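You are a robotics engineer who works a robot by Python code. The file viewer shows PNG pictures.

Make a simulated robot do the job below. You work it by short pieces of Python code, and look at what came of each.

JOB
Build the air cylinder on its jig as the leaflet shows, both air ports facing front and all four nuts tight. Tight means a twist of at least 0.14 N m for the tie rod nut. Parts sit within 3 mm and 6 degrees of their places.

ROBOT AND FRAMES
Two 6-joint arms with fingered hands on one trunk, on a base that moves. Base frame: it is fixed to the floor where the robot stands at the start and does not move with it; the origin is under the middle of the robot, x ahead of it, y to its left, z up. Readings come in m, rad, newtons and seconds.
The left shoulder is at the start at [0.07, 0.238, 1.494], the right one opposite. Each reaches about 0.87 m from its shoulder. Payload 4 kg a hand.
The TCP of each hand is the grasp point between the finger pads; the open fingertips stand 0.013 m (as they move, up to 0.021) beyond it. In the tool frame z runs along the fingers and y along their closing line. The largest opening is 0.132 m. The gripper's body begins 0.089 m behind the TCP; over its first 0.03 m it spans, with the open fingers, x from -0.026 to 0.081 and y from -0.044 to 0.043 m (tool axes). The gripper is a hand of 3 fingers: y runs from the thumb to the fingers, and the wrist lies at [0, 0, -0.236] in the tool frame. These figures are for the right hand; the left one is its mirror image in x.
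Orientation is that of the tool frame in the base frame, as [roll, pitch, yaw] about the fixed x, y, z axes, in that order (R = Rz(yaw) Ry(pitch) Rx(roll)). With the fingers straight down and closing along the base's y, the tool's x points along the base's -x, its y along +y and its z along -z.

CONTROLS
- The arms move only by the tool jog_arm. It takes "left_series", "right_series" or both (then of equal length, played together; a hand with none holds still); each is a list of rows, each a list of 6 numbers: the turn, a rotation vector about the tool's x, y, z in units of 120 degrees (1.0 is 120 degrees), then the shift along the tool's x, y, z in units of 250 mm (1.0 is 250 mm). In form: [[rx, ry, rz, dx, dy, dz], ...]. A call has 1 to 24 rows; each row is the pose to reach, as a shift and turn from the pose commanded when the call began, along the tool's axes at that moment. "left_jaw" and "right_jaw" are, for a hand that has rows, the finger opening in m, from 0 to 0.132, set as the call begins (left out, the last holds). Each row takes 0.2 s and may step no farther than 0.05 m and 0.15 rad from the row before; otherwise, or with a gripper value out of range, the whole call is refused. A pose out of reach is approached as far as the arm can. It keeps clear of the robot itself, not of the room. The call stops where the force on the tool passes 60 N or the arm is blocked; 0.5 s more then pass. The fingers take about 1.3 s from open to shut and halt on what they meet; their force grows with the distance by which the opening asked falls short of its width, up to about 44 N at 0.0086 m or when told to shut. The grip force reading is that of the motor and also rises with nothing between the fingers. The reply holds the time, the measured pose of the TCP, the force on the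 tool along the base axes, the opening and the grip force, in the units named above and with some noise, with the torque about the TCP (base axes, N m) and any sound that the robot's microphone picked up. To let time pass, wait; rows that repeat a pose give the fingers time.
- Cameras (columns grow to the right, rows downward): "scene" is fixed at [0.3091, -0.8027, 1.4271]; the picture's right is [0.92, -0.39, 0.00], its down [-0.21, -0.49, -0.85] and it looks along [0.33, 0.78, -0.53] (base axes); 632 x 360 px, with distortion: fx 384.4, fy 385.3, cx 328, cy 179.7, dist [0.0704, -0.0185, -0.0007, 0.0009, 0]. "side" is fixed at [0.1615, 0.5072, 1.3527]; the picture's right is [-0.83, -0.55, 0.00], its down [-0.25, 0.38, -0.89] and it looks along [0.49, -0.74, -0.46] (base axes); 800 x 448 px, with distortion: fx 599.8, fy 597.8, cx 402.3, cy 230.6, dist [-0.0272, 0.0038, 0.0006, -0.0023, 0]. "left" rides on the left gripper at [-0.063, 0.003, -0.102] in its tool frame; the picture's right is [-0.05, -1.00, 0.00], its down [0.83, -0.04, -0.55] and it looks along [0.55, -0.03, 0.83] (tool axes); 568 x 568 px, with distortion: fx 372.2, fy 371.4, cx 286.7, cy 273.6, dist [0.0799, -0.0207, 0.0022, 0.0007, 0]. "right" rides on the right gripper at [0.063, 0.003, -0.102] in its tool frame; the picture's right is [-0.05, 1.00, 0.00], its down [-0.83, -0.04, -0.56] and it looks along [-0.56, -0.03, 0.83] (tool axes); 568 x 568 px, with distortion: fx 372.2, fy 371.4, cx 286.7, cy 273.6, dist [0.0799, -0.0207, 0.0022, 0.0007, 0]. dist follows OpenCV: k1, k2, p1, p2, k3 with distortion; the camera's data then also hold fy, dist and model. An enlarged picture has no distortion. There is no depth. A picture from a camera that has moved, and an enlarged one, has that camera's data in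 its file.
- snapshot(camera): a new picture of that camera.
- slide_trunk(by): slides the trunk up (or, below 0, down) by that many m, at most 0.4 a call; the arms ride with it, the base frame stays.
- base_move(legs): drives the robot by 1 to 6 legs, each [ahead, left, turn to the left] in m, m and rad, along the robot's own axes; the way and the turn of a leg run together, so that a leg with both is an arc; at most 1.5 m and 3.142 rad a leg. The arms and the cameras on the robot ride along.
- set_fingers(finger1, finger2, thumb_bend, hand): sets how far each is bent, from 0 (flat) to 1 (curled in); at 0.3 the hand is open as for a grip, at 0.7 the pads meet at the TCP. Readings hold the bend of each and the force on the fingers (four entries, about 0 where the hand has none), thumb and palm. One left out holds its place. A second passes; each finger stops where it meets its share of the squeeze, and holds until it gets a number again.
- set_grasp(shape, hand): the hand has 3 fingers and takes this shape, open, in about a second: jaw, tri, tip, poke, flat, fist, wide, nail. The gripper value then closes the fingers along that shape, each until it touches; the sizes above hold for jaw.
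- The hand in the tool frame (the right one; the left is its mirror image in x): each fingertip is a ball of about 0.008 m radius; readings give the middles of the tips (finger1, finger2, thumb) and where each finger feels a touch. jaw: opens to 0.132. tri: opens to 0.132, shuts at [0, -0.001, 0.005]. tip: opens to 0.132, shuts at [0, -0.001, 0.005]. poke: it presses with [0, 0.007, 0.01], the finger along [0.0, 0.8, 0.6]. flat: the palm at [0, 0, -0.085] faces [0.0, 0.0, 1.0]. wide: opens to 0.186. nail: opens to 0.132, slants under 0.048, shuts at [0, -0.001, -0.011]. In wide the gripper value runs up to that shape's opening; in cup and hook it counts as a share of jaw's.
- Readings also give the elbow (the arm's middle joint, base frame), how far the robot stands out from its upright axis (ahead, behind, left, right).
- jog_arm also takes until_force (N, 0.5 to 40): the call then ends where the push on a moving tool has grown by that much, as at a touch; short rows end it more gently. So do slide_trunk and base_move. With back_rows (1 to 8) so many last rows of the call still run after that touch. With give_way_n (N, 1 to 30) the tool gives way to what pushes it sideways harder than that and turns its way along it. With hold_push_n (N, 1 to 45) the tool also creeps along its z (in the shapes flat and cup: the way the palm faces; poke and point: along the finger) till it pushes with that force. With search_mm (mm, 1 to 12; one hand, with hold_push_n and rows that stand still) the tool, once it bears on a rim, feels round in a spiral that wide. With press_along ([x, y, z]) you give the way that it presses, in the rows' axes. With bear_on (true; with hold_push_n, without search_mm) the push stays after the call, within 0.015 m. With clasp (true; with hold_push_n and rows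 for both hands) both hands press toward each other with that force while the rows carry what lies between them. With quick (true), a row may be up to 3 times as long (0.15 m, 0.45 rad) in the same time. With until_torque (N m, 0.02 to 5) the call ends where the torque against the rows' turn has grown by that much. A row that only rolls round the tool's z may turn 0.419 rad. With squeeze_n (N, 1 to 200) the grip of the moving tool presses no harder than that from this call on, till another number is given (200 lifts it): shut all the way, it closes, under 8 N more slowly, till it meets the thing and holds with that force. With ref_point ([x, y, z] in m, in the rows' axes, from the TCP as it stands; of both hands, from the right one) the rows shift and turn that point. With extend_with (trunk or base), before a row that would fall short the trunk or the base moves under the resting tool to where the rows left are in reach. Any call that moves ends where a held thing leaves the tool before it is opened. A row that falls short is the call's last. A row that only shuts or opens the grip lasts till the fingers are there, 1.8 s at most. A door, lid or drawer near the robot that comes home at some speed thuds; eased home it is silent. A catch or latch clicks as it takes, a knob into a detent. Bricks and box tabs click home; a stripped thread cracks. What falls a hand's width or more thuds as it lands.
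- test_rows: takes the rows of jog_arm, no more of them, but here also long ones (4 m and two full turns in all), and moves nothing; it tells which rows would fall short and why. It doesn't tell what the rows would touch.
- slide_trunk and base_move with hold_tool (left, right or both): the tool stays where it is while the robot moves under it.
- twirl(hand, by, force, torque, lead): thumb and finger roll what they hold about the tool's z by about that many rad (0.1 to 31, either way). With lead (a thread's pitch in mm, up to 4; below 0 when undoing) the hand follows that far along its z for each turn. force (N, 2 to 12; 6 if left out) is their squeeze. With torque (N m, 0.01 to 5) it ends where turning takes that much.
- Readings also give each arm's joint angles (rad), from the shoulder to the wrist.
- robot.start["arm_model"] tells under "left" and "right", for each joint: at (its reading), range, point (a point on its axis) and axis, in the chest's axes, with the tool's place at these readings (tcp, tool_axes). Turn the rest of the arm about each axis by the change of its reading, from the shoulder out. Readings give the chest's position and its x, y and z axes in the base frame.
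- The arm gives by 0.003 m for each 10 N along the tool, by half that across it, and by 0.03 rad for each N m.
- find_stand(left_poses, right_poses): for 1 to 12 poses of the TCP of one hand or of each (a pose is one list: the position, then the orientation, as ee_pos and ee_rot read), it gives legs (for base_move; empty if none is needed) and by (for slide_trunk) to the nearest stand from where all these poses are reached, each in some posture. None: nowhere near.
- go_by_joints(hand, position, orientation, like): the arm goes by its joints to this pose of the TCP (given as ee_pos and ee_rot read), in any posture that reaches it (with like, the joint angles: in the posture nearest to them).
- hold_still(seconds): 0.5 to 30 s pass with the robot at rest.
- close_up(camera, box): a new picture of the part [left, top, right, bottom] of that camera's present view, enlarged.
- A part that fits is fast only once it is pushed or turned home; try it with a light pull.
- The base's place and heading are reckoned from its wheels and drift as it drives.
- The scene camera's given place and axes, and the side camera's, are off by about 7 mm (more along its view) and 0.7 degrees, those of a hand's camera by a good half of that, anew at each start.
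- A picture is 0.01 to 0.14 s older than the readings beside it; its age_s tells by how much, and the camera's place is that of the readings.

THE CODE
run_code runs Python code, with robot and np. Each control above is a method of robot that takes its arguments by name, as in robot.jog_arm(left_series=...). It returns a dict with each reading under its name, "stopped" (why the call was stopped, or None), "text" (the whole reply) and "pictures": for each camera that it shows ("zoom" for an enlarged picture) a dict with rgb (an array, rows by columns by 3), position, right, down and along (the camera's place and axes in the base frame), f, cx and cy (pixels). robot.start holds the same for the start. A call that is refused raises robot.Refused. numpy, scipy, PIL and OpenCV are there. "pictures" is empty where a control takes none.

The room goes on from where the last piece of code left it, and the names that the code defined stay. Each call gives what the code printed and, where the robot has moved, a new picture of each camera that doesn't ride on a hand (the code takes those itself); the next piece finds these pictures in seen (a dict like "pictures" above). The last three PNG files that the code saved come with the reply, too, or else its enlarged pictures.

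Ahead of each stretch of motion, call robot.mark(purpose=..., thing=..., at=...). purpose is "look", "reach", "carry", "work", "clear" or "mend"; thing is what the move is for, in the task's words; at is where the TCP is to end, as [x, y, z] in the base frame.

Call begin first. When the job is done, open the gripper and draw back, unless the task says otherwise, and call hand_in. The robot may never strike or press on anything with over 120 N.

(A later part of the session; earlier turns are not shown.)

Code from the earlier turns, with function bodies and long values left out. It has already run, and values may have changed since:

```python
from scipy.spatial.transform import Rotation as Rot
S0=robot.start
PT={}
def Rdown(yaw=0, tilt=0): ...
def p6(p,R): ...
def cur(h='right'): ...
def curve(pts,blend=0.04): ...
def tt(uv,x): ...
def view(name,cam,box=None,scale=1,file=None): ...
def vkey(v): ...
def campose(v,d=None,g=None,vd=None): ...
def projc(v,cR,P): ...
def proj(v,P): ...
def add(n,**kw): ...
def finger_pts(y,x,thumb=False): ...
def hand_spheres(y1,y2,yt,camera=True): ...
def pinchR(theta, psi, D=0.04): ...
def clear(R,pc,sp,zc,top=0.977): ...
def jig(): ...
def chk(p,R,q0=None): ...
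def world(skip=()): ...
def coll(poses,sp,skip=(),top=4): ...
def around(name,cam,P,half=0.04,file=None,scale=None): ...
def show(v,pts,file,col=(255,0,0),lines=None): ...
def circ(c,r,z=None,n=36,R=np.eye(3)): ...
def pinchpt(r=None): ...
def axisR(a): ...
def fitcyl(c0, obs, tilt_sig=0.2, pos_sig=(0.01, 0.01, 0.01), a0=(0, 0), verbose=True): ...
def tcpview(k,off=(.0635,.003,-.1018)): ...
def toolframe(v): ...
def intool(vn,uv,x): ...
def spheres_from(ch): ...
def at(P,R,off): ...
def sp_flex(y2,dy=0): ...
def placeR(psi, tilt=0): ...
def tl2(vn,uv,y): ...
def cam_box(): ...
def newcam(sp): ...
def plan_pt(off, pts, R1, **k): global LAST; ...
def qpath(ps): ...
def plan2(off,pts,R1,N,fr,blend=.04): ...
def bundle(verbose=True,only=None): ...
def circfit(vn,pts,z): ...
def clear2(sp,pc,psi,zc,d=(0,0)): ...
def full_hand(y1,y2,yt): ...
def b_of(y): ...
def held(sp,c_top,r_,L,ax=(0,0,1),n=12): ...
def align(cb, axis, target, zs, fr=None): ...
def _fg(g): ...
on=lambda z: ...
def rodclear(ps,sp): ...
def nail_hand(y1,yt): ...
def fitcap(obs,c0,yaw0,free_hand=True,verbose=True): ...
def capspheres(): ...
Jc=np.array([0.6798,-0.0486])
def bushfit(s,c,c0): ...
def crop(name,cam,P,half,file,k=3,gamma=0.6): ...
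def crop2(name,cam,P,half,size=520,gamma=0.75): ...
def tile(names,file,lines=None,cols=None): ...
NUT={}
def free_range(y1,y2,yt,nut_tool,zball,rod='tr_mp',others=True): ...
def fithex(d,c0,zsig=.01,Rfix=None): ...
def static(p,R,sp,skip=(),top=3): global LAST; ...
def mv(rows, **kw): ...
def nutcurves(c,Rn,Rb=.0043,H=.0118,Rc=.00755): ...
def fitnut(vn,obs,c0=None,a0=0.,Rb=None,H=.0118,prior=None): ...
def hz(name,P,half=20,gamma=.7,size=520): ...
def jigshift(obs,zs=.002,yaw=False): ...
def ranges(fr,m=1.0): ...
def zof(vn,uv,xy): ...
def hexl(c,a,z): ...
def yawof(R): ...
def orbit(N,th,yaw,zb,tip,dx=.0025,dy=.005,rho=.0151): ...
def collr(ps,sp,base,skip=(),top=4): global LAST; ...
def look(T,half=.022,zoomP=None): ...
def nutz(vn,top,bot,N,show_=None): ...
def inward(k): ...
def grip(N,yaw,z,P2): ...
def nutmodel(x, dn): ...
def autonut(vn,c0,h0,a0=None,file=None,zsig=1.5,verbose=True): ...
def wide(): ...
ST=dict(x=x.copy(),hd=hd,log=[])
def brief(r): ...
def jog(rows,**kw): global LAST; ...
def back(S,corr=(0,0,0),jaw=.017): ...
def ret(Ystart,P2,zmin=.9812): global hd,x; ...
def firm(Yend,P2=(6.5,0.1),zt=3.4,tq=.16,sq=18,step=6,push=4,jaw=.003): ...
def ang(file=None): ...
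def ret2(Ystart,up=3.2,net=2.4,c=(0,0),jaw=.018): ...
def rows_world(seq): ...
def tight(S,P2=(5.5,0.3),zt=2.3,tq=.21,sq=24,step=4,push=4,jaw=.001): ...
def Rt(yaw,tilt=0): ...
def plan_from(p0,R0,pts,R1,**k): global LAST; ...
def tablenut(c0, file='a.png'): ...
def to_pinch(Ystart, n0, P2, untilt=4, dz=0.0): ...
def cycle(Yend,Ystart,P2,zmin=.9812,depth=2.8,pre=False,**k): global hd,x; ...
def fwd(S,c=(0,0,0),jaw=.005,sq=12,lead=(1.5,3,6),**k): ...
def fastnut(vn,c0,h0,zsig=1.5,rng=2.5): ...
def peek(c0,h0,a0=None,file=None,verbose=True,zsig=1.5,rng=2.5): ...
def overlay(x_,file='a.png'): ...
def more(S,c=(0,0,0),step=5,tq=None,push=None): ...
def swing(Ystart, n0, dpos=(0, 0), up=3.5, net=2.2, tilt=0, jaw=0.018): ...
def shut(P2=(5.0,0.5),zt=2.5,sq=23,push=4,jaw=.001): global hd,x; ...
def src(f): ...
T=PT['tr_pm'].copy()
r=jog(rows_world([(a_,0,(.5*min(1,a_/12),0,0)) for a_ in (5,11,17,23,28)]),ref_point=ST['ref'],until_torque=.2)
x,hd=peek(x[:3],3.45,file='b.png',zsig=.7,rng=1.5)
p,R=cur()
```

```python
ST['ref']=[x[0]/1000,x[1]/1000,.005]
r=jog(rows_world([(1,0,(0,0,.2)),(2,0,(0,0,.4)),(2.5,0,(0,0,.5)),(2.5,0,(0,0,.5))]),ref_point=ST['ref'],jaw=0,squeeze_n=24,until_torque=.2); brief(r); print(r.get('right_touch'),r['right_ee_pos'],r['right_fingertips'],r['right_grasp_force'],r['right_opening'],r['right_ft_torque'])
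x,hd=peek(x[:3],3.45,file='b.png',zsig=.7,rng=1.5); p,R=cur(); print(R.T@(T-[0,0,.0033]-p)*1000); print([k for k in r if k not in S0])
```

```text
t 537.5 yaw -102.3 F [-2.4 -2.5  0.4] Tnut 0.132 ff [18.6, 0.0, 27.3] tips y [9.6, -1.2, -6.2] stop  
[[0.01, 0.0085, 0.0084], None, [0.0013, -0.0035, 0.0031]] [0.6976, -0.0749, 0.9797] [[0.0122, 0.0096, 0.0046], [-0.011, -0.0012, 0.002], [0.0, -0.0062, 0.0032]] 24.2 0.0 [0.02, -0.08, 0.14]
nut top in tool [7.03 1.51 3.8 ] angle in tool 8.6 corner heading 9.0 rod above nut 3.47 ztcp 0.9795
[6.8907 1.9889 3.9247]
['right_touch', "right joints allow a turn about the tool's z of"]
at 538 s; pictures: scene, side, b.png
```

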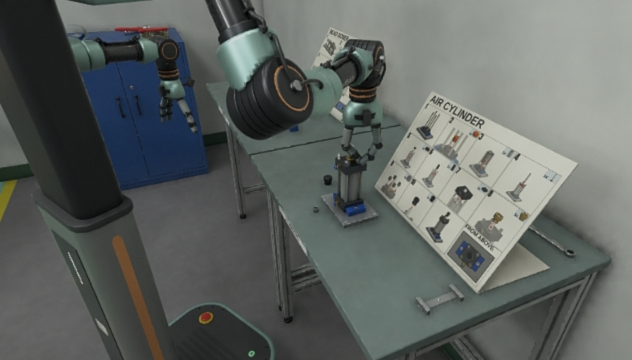

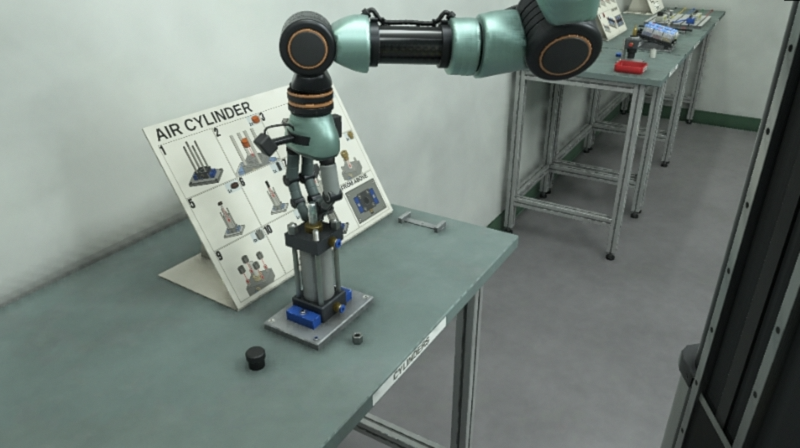

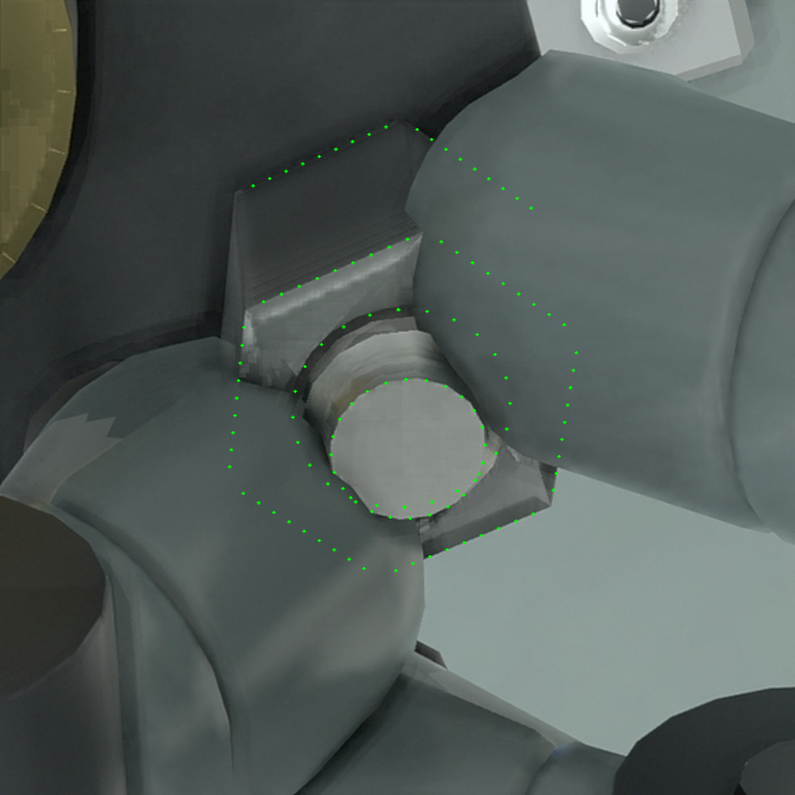

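```python
r=jog(rows_world([(1,0,(0,0,.1)),(2,0,(0,0,.2)),(3,0,(0,0,.3)),(3,0,(0,0,.3))]),ref_point=ST['ref'],jaw=0,squeeze_n=36,until_torque=.14); brief(r); print(r.get('right_touch'),r['right_ee_pos'],r['right_fingertips'],r['right_grasp_force'],r['right_opening'],r['right_ft_torque'])
x,hd=peek(x[:3],3.45,file='b.png',zsig=.7,rng=1.5); p,R=cur(); print(R.T@(T-[0,0,.0033]-p)*1000); print([k for k in r if k not in S0])
```

```text
t 538.6 yaw -105.6 F [-6.6 -0.5  2.1] Tnut 0.09 ff [30.9, 0.0, 62.1] tips y [12.8, -15.9, 0.9] stop  
[[0.0098, 0.0108, 0.0069], None, [0.0024, 0.0006, 0.0064]] [0.6929, -0.0735, 0.9794] [[0.0116, 0.0128, 0.0065], [-0.0119, -0.0159, -0.0073], [0.0, 0.0009, -0.0019]] 35.8 0.0 [-0.02, 0.09, 0.13]
nut top in tool [5.3  1.87 4.62] angle in tool 6.2 corner heading 8.3 rod above nut 2.89 ztcp 0.9809
[6.9185 6.5351 3.7488]
['right_touch', "right joints allow a turn about the tool's z of"]
at 539 s; pictures: scene, side, b.png
```

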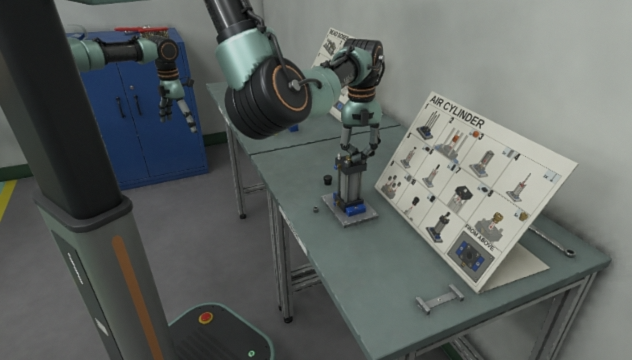

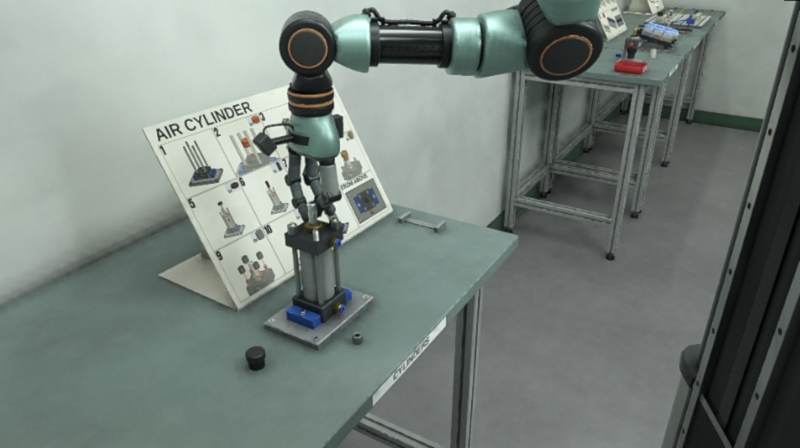

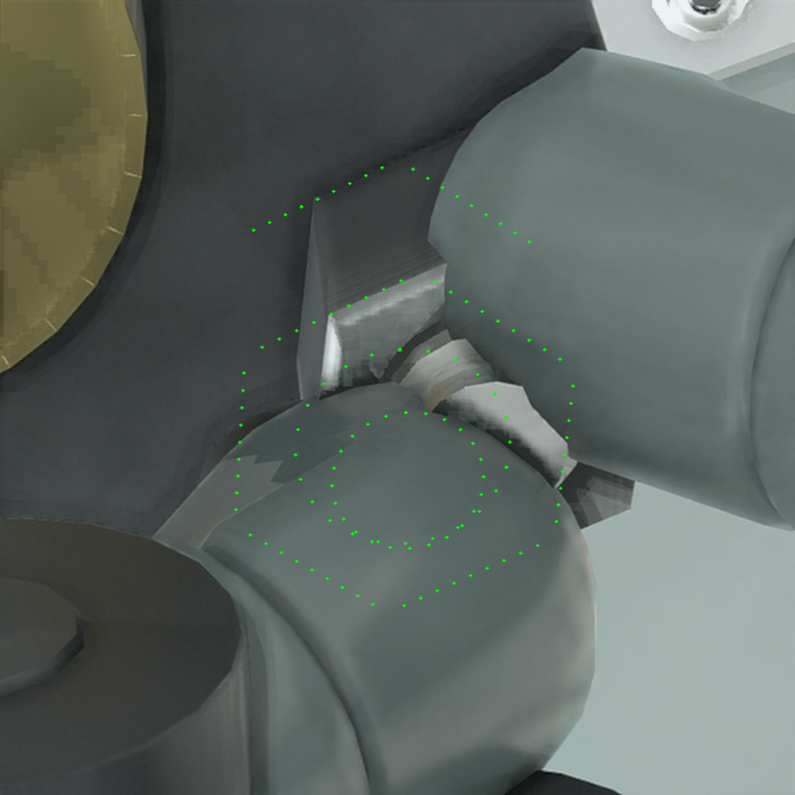

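```python
robot.mark(purpose='mend',thing='tie rod nut',at=[0.704,-0.0755,0.983])
ST['ref']=[.007,.0015,.005]
r=jog(rows_world([(-1,0,(0,0,-.8)),(-4,0,(0,0,-2.5)),(-9,0,(0,0,-4)),(-15,0,(0,0,-4.5))]),jaw=.016,squeeze_n=14,ref_point=ST['ref']); brief(r)
x,hd=peek([6.8,1.2,8.],3.35,file='b.png',zsig=1.5,rng=2.5); p,R=cur(); print(R.T@(T-[0,0,.0033]-p)*1000)
view('h1','right',[130,60,440,370],1.5); show('h1',[],'a.png',lines=[circ(PT[k],.003,n=12) for k in('tr_pp','tr_mp','tr_mm','tr_pm')])
crop2('s1','side',np.r_[Jc,.968],.045,size=790); crop2('c1','scene',np.r_[Jc,.968],.045,size=790); tile(['s1','c1'],'c.png')
```

```text
t 540.4 yaw -90.1 F [-0.4  0.3  1.2] Tnut -0.003 ff [0.0, 0.0, 0.1] tips y [17.7, 15.1, -17.4] stop  
nut top in tool [6.73 1.21 7.4 ] angle in tool 25.4 corner heading 4.3 rod above nut 3.25 ztcp 0.9834
[6.1063 2.4842 6.7228]
at 540 s; pictures: scene, side, b.png, a.png, c.png
```

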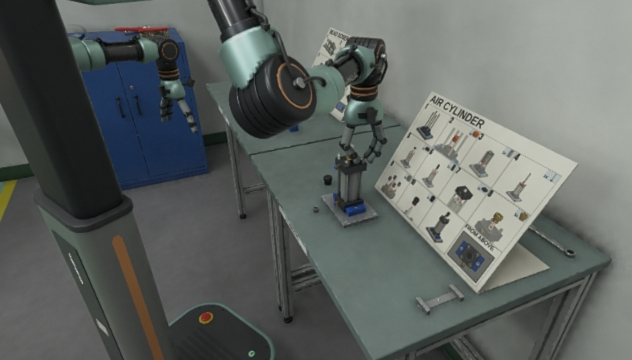

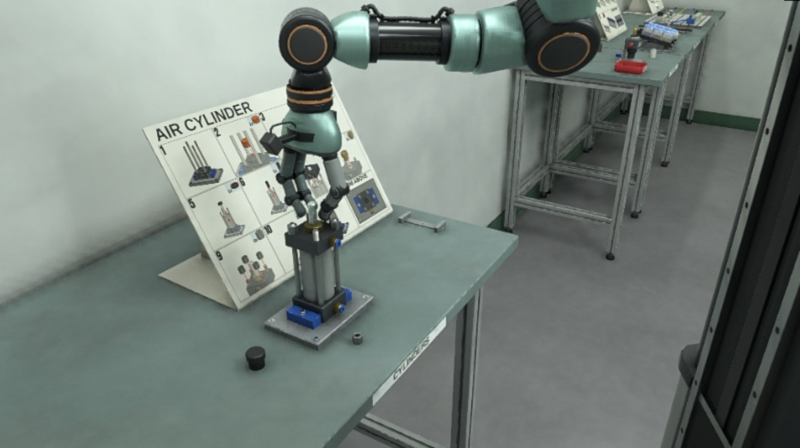

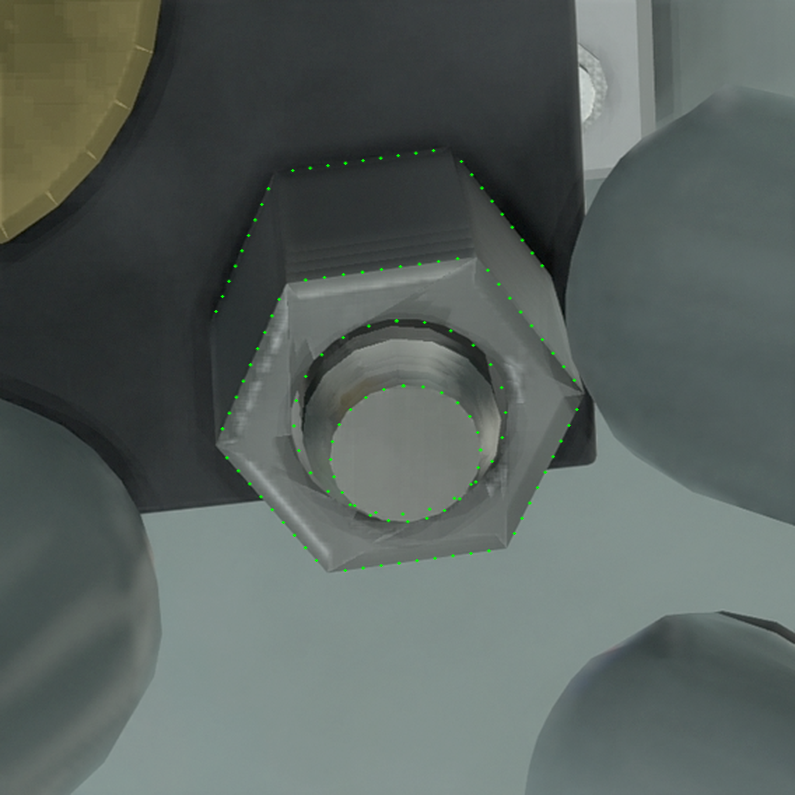

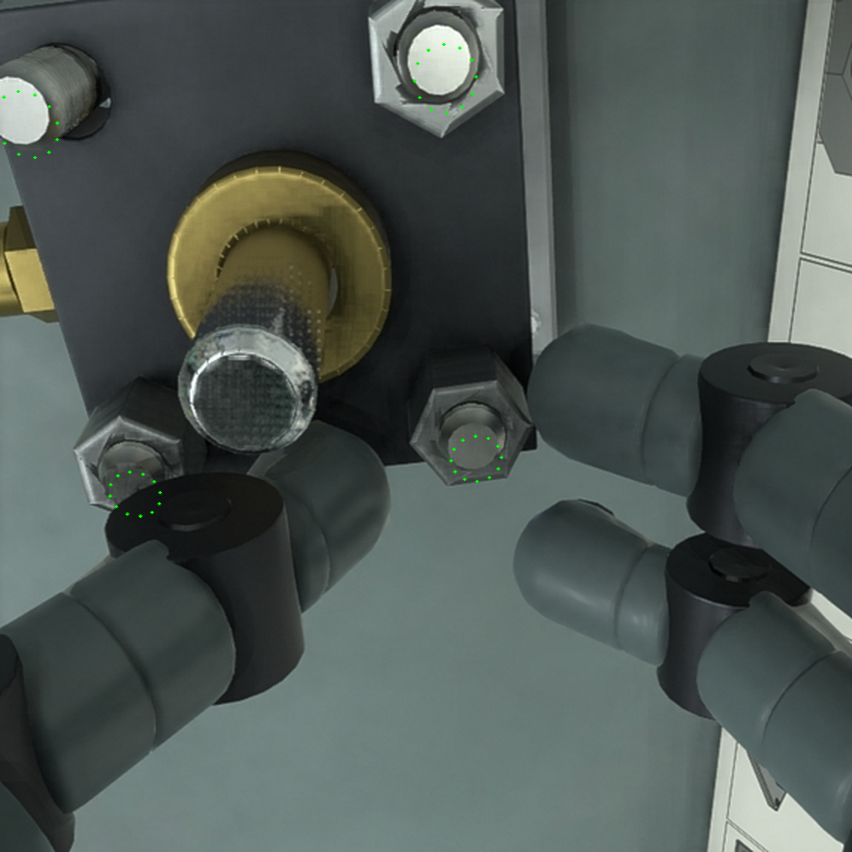

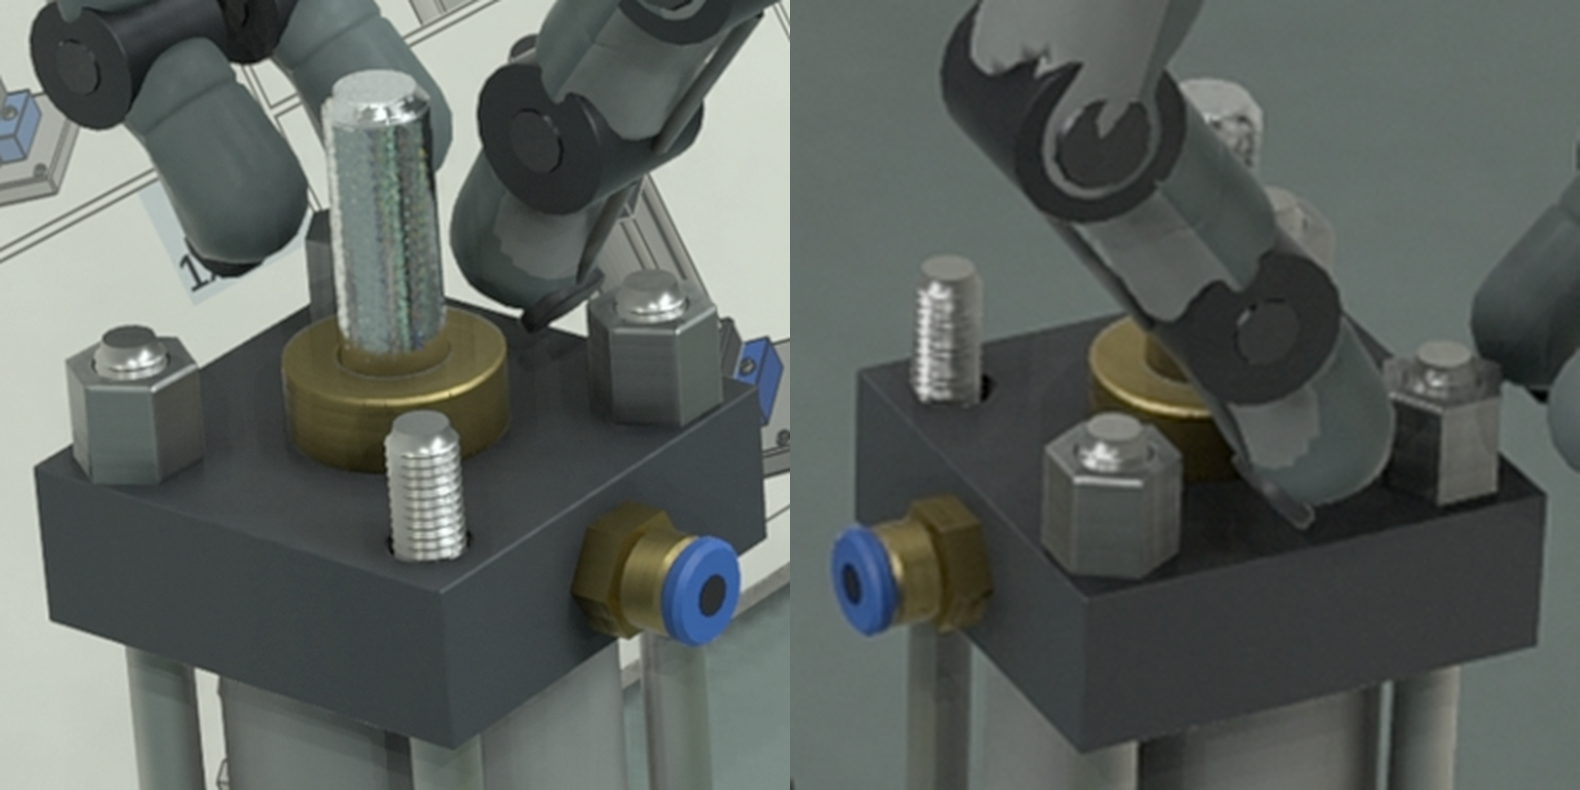

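```python
robot.mark(purpose='work',thing='tie rod nut',at=[0.707,-0.071,0.978])
S=(-24-np.degrees(yawof(cur()[1])))%360; c=Rot.from_euler('z',-S,degrees=True).as_matrix()@np.r_[x[0]-5.9,x[1]-.9,0]
r=jog(rows_world([(-S*k,-4.0*k*k,tuple(c*k+[0,0,z_])) for k,z_ in ((.2,0),(.5,0),(.8,.5),(1,2.))]),jaw=.015,ref_point=[x[0]/1000,x[1]/1000,.005],quick=True); brief(r)
x,hd=peek([5.9,.9,5.2],3.3,file='b.png',zsig=1.5,rng=2.5); p,R=cur(); print(R.T@(T-[0,0,.0033]-p)*1000,np.degrees(Rot.from_matrix(Rdown(yawof(R)).T@R).as_rotvec()))
```

```text
t 541.7 yaw -24.3 F [ 0.3  0.7 -0.4] Tnut 0.015 ff [0.0, 0.0, 0.1] tips y [15.6, 15.1, -17.4] stop  
nut top in tool [ 5.24 -0.9   4.98] angle in tool 31.3 corner heading 4.4 rod above nut 3.24 ztcp 0.9809
[5.2381 1.1262 3.9894] [-6.3365 -0.      0.    ]
at 542 s; pictures: scene, side, b.png
```

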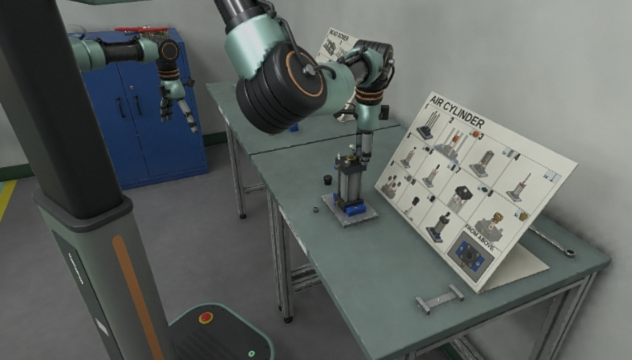

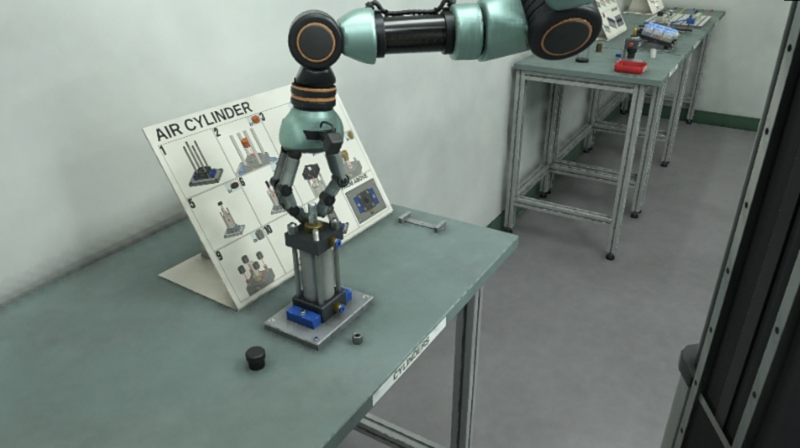

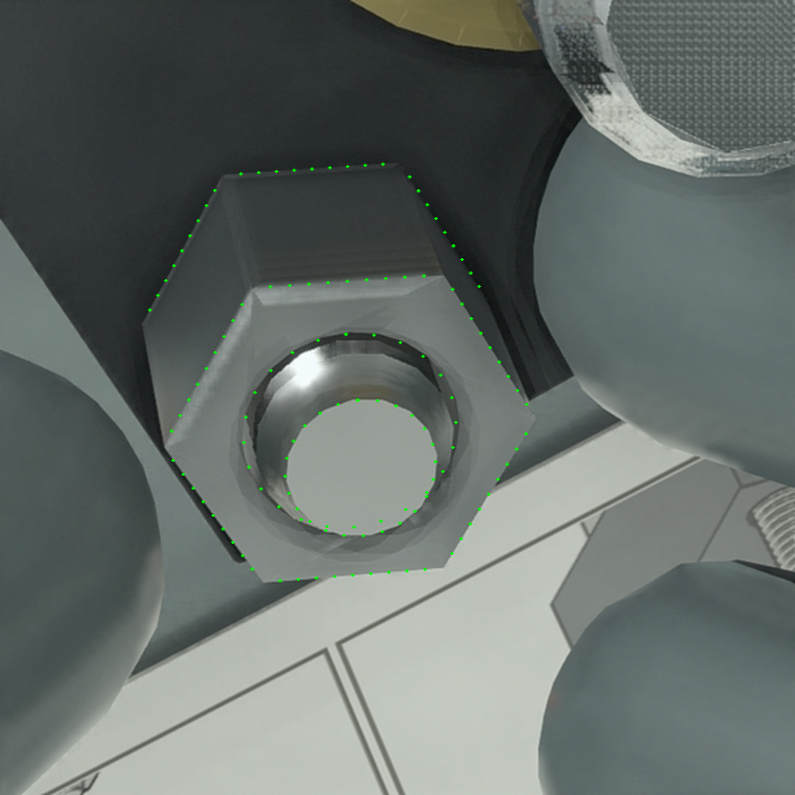

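```python
dn=cur()[1].T@[0,0,-1.]; lat=np.array([x[0]-6.0,x[1]-1.2,0])
r=jog([(0,0,0,*(lat*k+dn*h_)) for k,h_ in ((1,.3),(1,1.5),(1,2.7),(1,3.7),(1,4.7))],until_force=6); brief(r); print(r.get('right_touch'),r['right_ft_torque'],r['right_fingertips'])
x,hd=peek([6,1.2,2.],3.3,file='b.png',zsig=1,rng=2); p,R=cur(); print(R.T@(T-[0,0,.0033]-p)*1000)
crop2('s1','side',T-[0,0,.005],.03,size=700); crop2('c1','scene',T-[0,0,.005],.03,size=700); tile(['s1','c1'],'c.png')
```

```text
t 542.8 yaw -24.6 F [0.2 0.2 1.4] Tnut 0.022 ff [0.0, 0.0, 0.0] tips y [15.6, 15.1, -17.4] stop  
None [0.01, 0.0, 0.02] [[0.0122, 0.0156, 0.005], [-0.0118, 0.0151, 0.0049], [0.0003, -0.0174, 0.0036]]
nut top in tool [5.43 1.82 1.55] angle in tool 31.6 corner heading 3.9 rod above nut 3.56 ztcp 0.9772
[6.0463 2.797  2.2664]
at 543 s; pictures: scene, side, b.png, c.png
```

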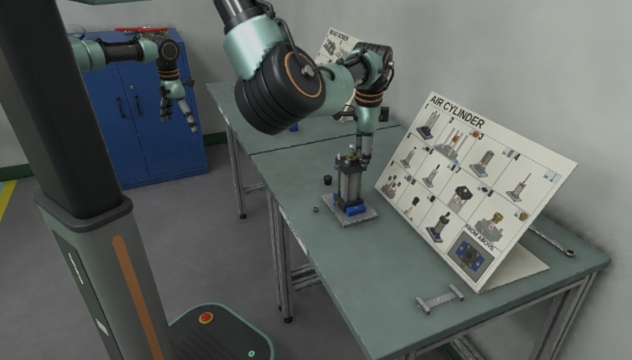

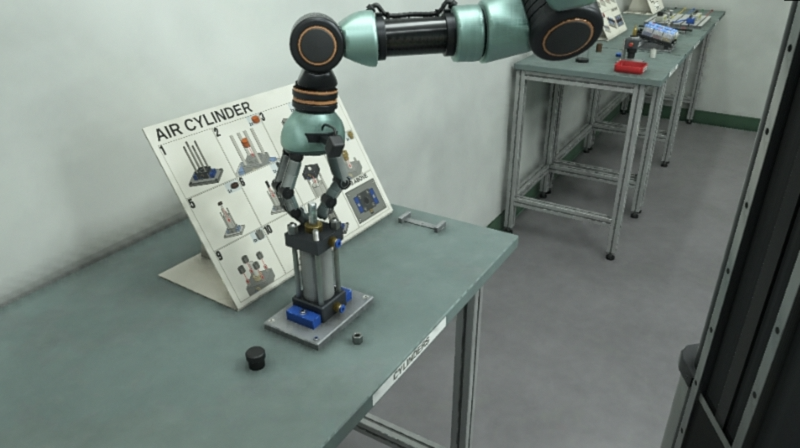

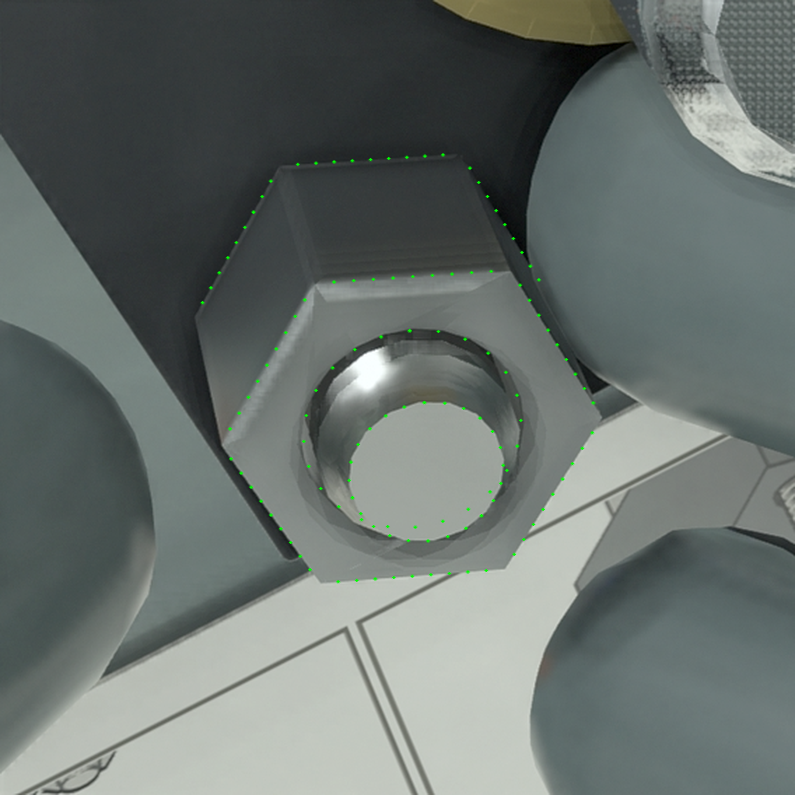

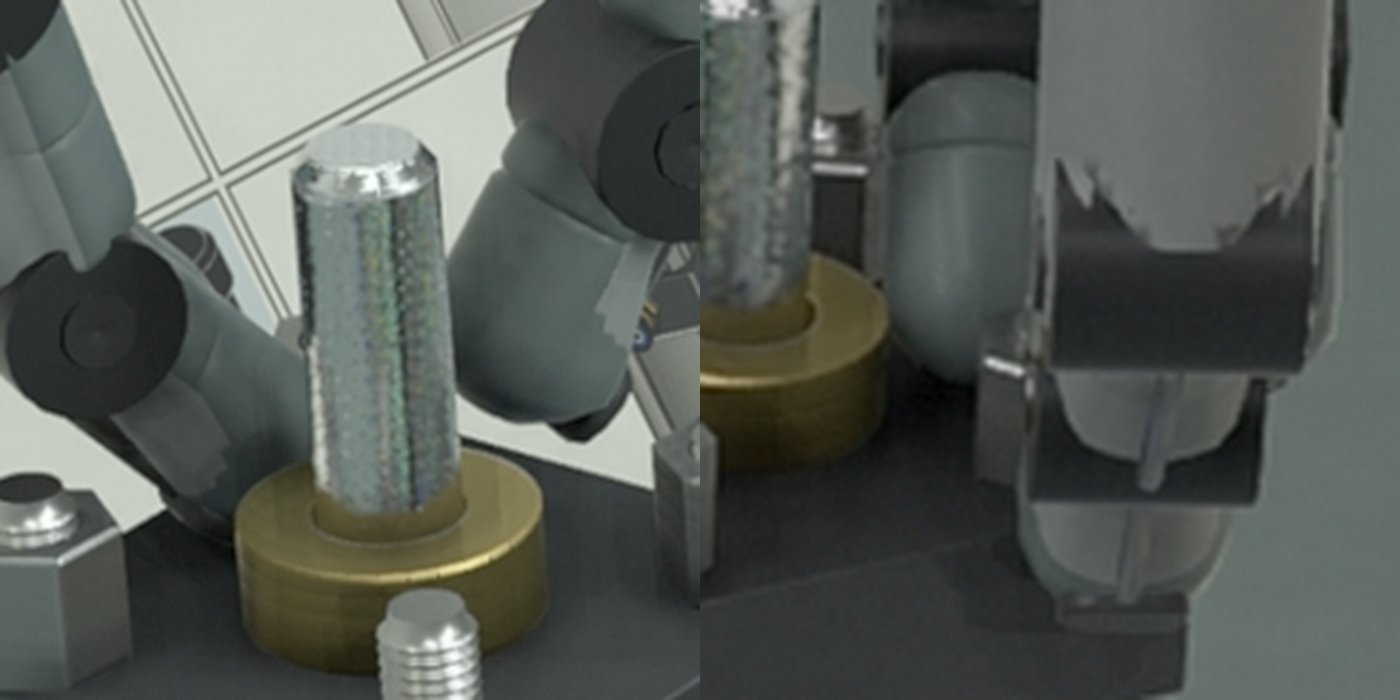

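```python
r=jog([(0,0,0,-.7,.2,.6)]*4,jaw=.001,squeeze_n=14); brief(r); print(r.get('right_touch'),r['right_ft_torque'],r['right_fingertips'],r['right_grasp_force'],r['right_opening'])
x,hd=peek([5.8,1.6,1.8],3.4,file='b.png',zsig=.7,rng=2); p,R=cur(); print(R.T@(T-[0,0,.0033]-p)*1000)
```

```text
t 544.5 yaw -24.2 F [-1.5 -4.1  3. ] Tnut -0.05 ff [0.0, 0.1, 0.0] tips y [14.3, -7.1, -1.5] stop  
None [0.25, -0.04, -0.02] [[0.0121, 0.0143, 0.006], [-0.0127, -0.0071, 0.0006], [0.0004, -0.0015, 0.0009]] 14.1 0.0
nut top in tool [4.89 1.08 0.75] angle in tool 22.0 corner heading 13.8 rod above nut 3.8 ztcp 0.9762
[6.4501 7.2342 2.6934]
at 545 s; pictures: scene, side, b.png
```

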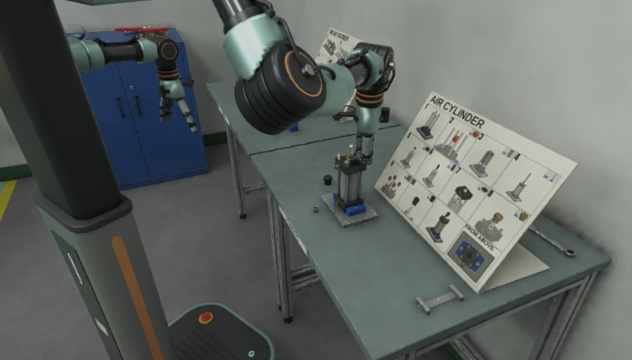

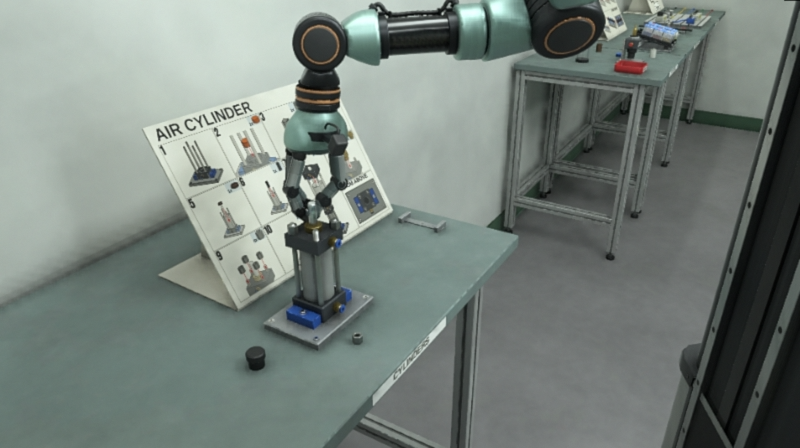

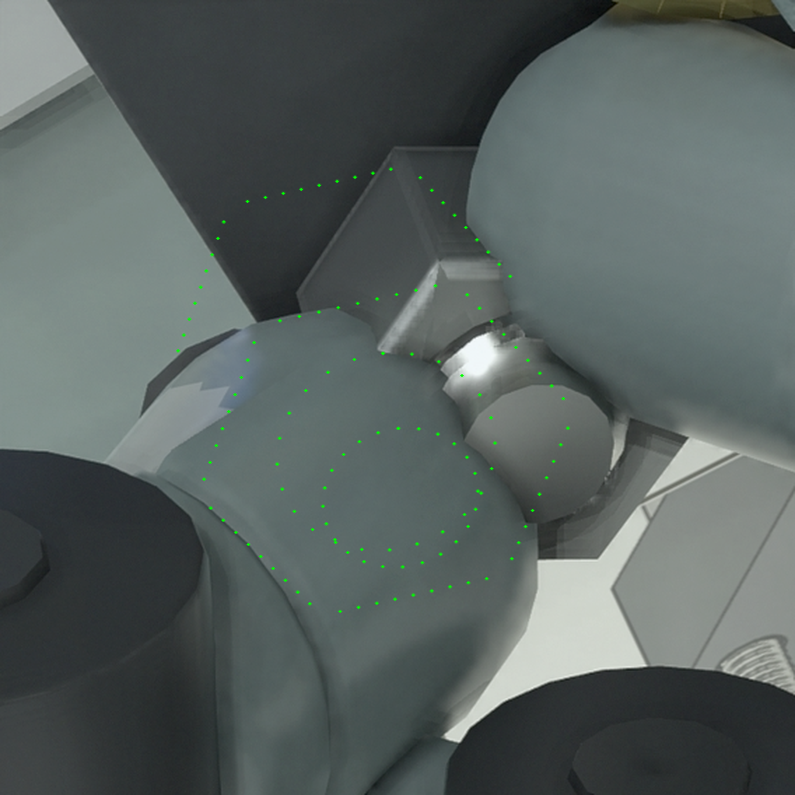

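```python
for i in range(2):
    r=robot.hold_still(seconds=.5); LAST=r
    print(r['clock'],r['right_force'],r['right_ft_torque'],r['right_finger forces'],r.get('right_touch'),r['right_fingertips'],r['right_grasp_force'],r['right_ee_pos'])
print(r['text'][-900:])
crop2('s1','side',T-[0,0,.005],.03,size=790); crop2('c1','scene',T-[0,0,.005],.03,size=790); tile(['s1','c1'],'c.png')
```

```text
545.2 [0.2, -4.3, 5.3] [0.11, 0.14, 0.08] [0.0, 0.0, 0.0, 0.0, 0.1, 0.1] None [[0.0117, 0.0107, 0.0051], [-0.0116, -0.0058, 0.0002], [0.0007, -0.0019, 0.0019]] 13.6 [0.7046, -0.0756, 0.9772]
545.7 [-0.2, -4.9, 7.6] [0.13, 0.17, 0.13] [9.1, 0.1, 0.1, 0.0, 12.8, 0.0] [[0.0093, 0.0102, 0.0064], None, [0.0015, 0.0003, 0.0016]] [[0.0117, 0.0107, 0.0051], [-0.0116, -0.0058, 0.0002], [0.0007, -0.0019, 0.0019]] 14.6 [0.7046, -0.0757, 0.9772]
]
left_elbow: [0.0383, 0.349, 1.1964]
right_ee_pos: [0.7046, -0.0757, 0.9772]
right_ee_rot: [3.032, -0.006, 2.72]
right_force: [-0.2, -4.9, 7.6]
right_mean force: [-0.27, -5.8, 8.64]
right_ft_torque: [0.13, 0.17, 0.13]
right_opening: 0.0
right_grasp_force: 14.6
right_shape: tip
right_bend: [0.68, 0.77, 0.71]
right_finger forces: [9.1, 0.1, 0.1, 0.0, 12.8, 0.0]
right_fingertips: [[0.0117, 0.0107, 0.0051], [-0.0116, -0.0058, 0.0002], [0.0007, -0.0019, 0.0019]]
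right_touch: [[0.0093, 0.0102, 0.0064], -, [0.0015, 0.0003, 0.0016]]
right_joint angles: [-0.284, 0.684, 0.0, 1.887, 0.703, -1.438, -0.424]
right_elbow: [0.448, -0.2954, 1.2485]
trunk travel left (down, up): [-0.94, 0.0]
robot x, y, heading: [0.2032, 0.0697, 0.532]
stands out: [0.405, 0.261, 0.394, 0.514]
chest position: [0.2008, 0.0682, 1.4939]
chest axes: [[0.8622, 0.5066, 0.0002], [-0.5066, 0.8622, 0.0007], [0.0002, -0.0008, 1.0]]
at 546 s; pictures: scene, side, c.png
```

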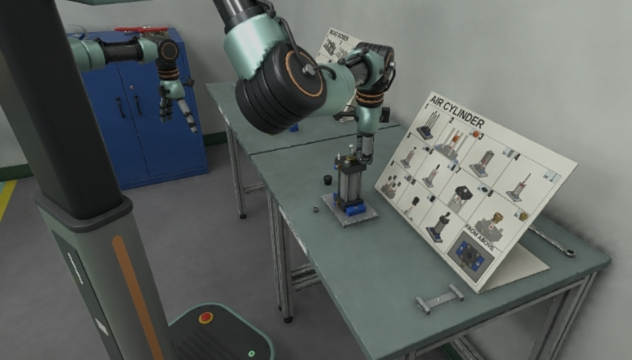

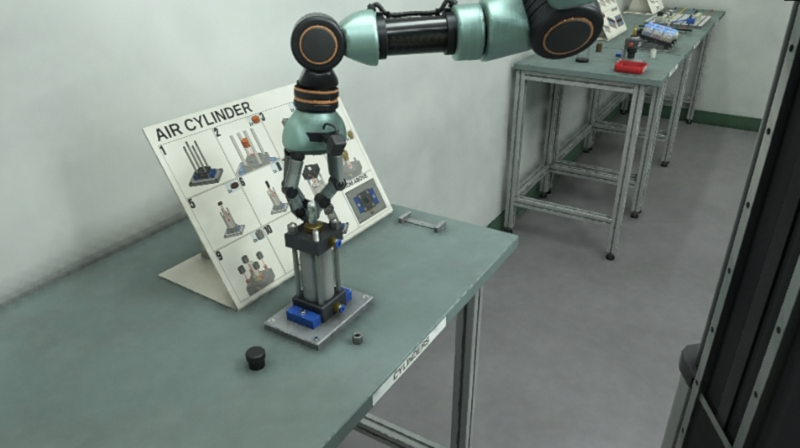

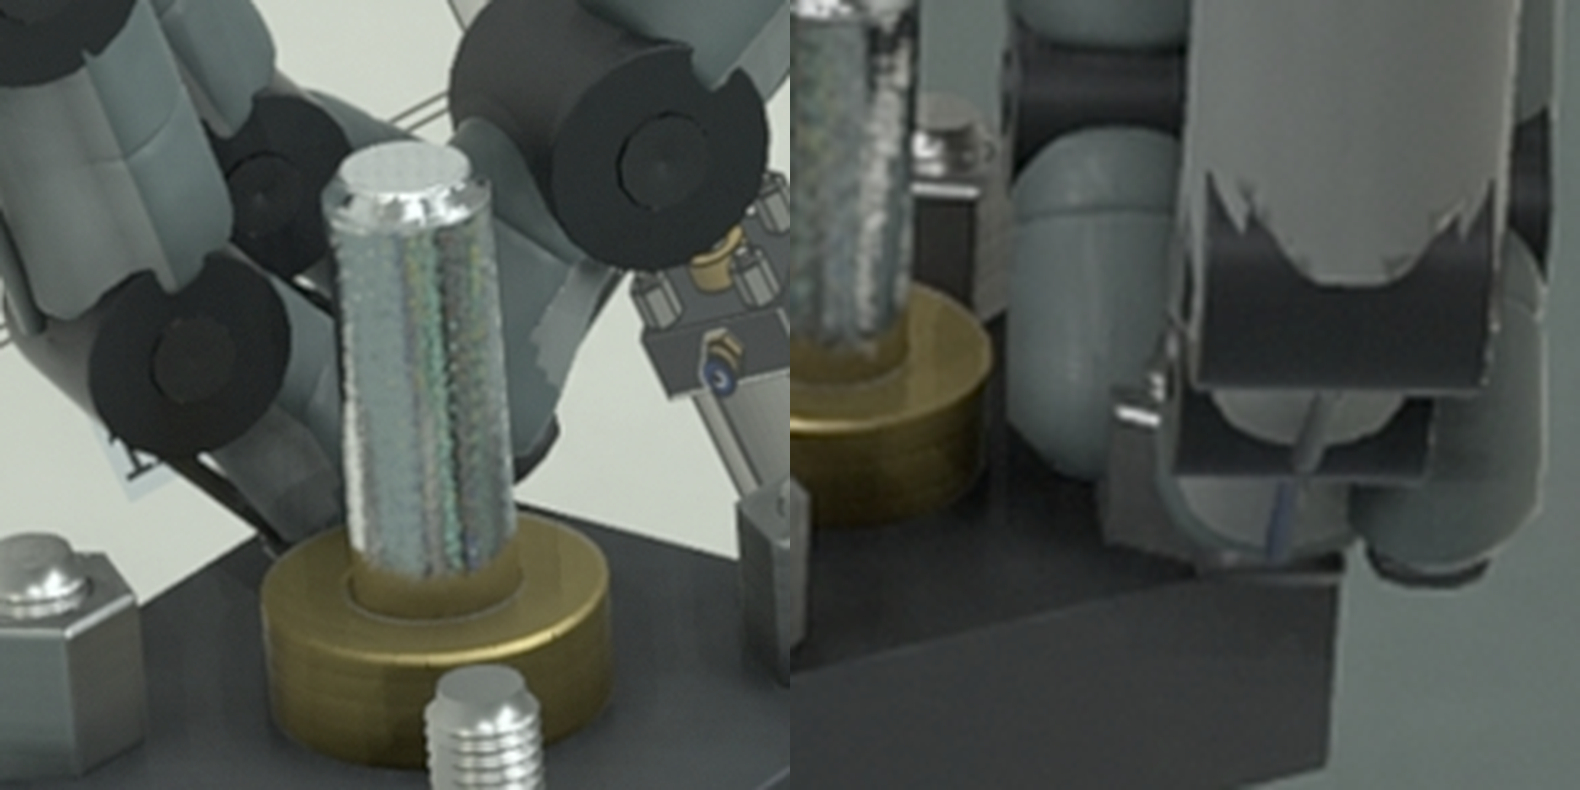

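```python
p,R=cur(); c0=R.T@(T-[0,0,.0033]-p)*1000; print(c0)
view('h1','right',[200,170,380,350],1.4); hz('h1z',p+R@(c0/1000),size=795); tile(['h1','h1z'],'a.png')
crop2('s1','side',PT['knob']-[0,0,.01],.03,size=520); crop2('s2','side',NUT['A'][0]-[0,0,.005],.02,size=520); crop2('s3','side',np.r_[Jc,.9],.10,size=520); tile(['s1','s2','s3'],'c.png')
```

```text
[6.0204 4.8691 1.921 ]
at 546 s; pictures: a.png, c.png
```

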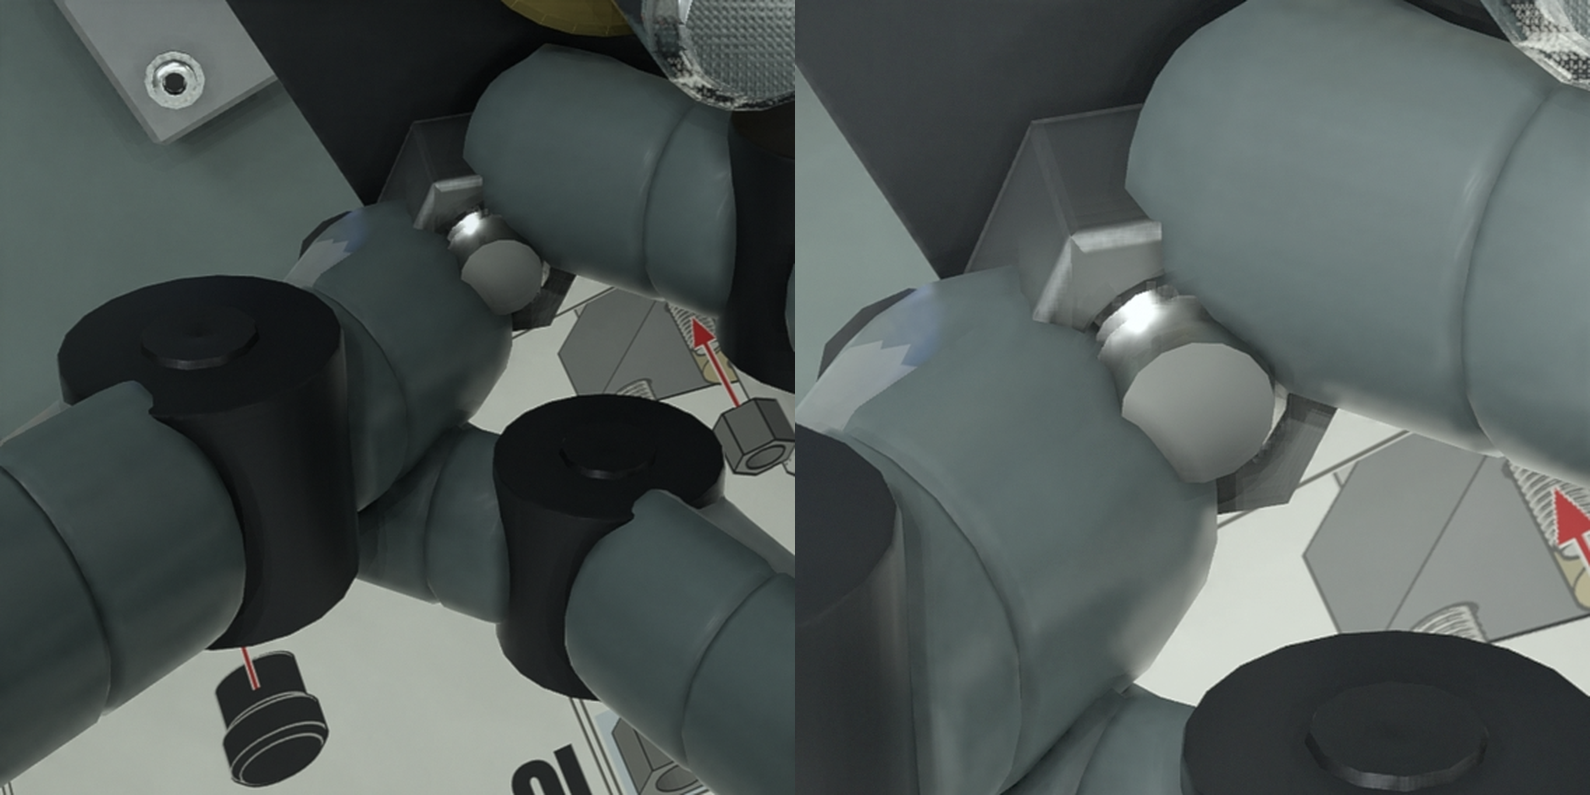

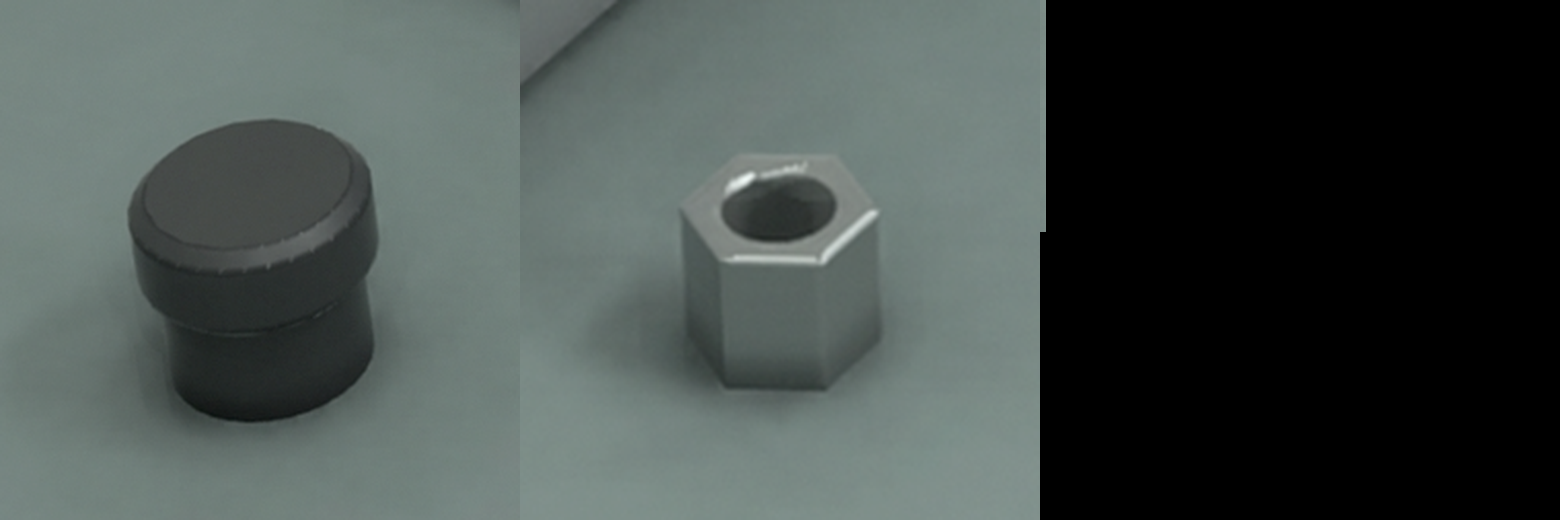

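```python
robot.mark(purpose='clear',thing='tie rod nut',at=[0.707,-0.072,1.0])
dn=cur()[1].T@[0,0,-1.]
r=jog([(0,0,0,*(-dn*h_)) for h_ in (.8,2,3.5,8,16,22)],jaw=.020,squeeze_n=20); brief(r); print(r['right_fingertips'])
p,R=cur(); c0=R.T@(T-[0,0,.0033]-p)*1000; print(c0)
x,hd=peek(c0-[0,1.5,0],3.3,file='b.png',zsig=1.5,rng=3)
```

```text
t 548.7 yaw -24.5 F [-0.8 -0.6  0. ] Tnut -0.037 ff [0.1, 0.0, 0.0] tips y [17.8, 17.6, -18.8] stop  
[[0.0127, 0.0178, 0.004], [-0.0119, 0.0176, 0.005], [-0.0002, -0.0188, 0.0048]]
[ 7.5006 -0.3468 23.0373]
nut top in tool [ 6.94 -0.93 20.71] angle in tool 35.0 corner heading 0.4 rod above nut 3.3 ztcp 0.9966
at 549 s; pictures: scene, side, b.png
```

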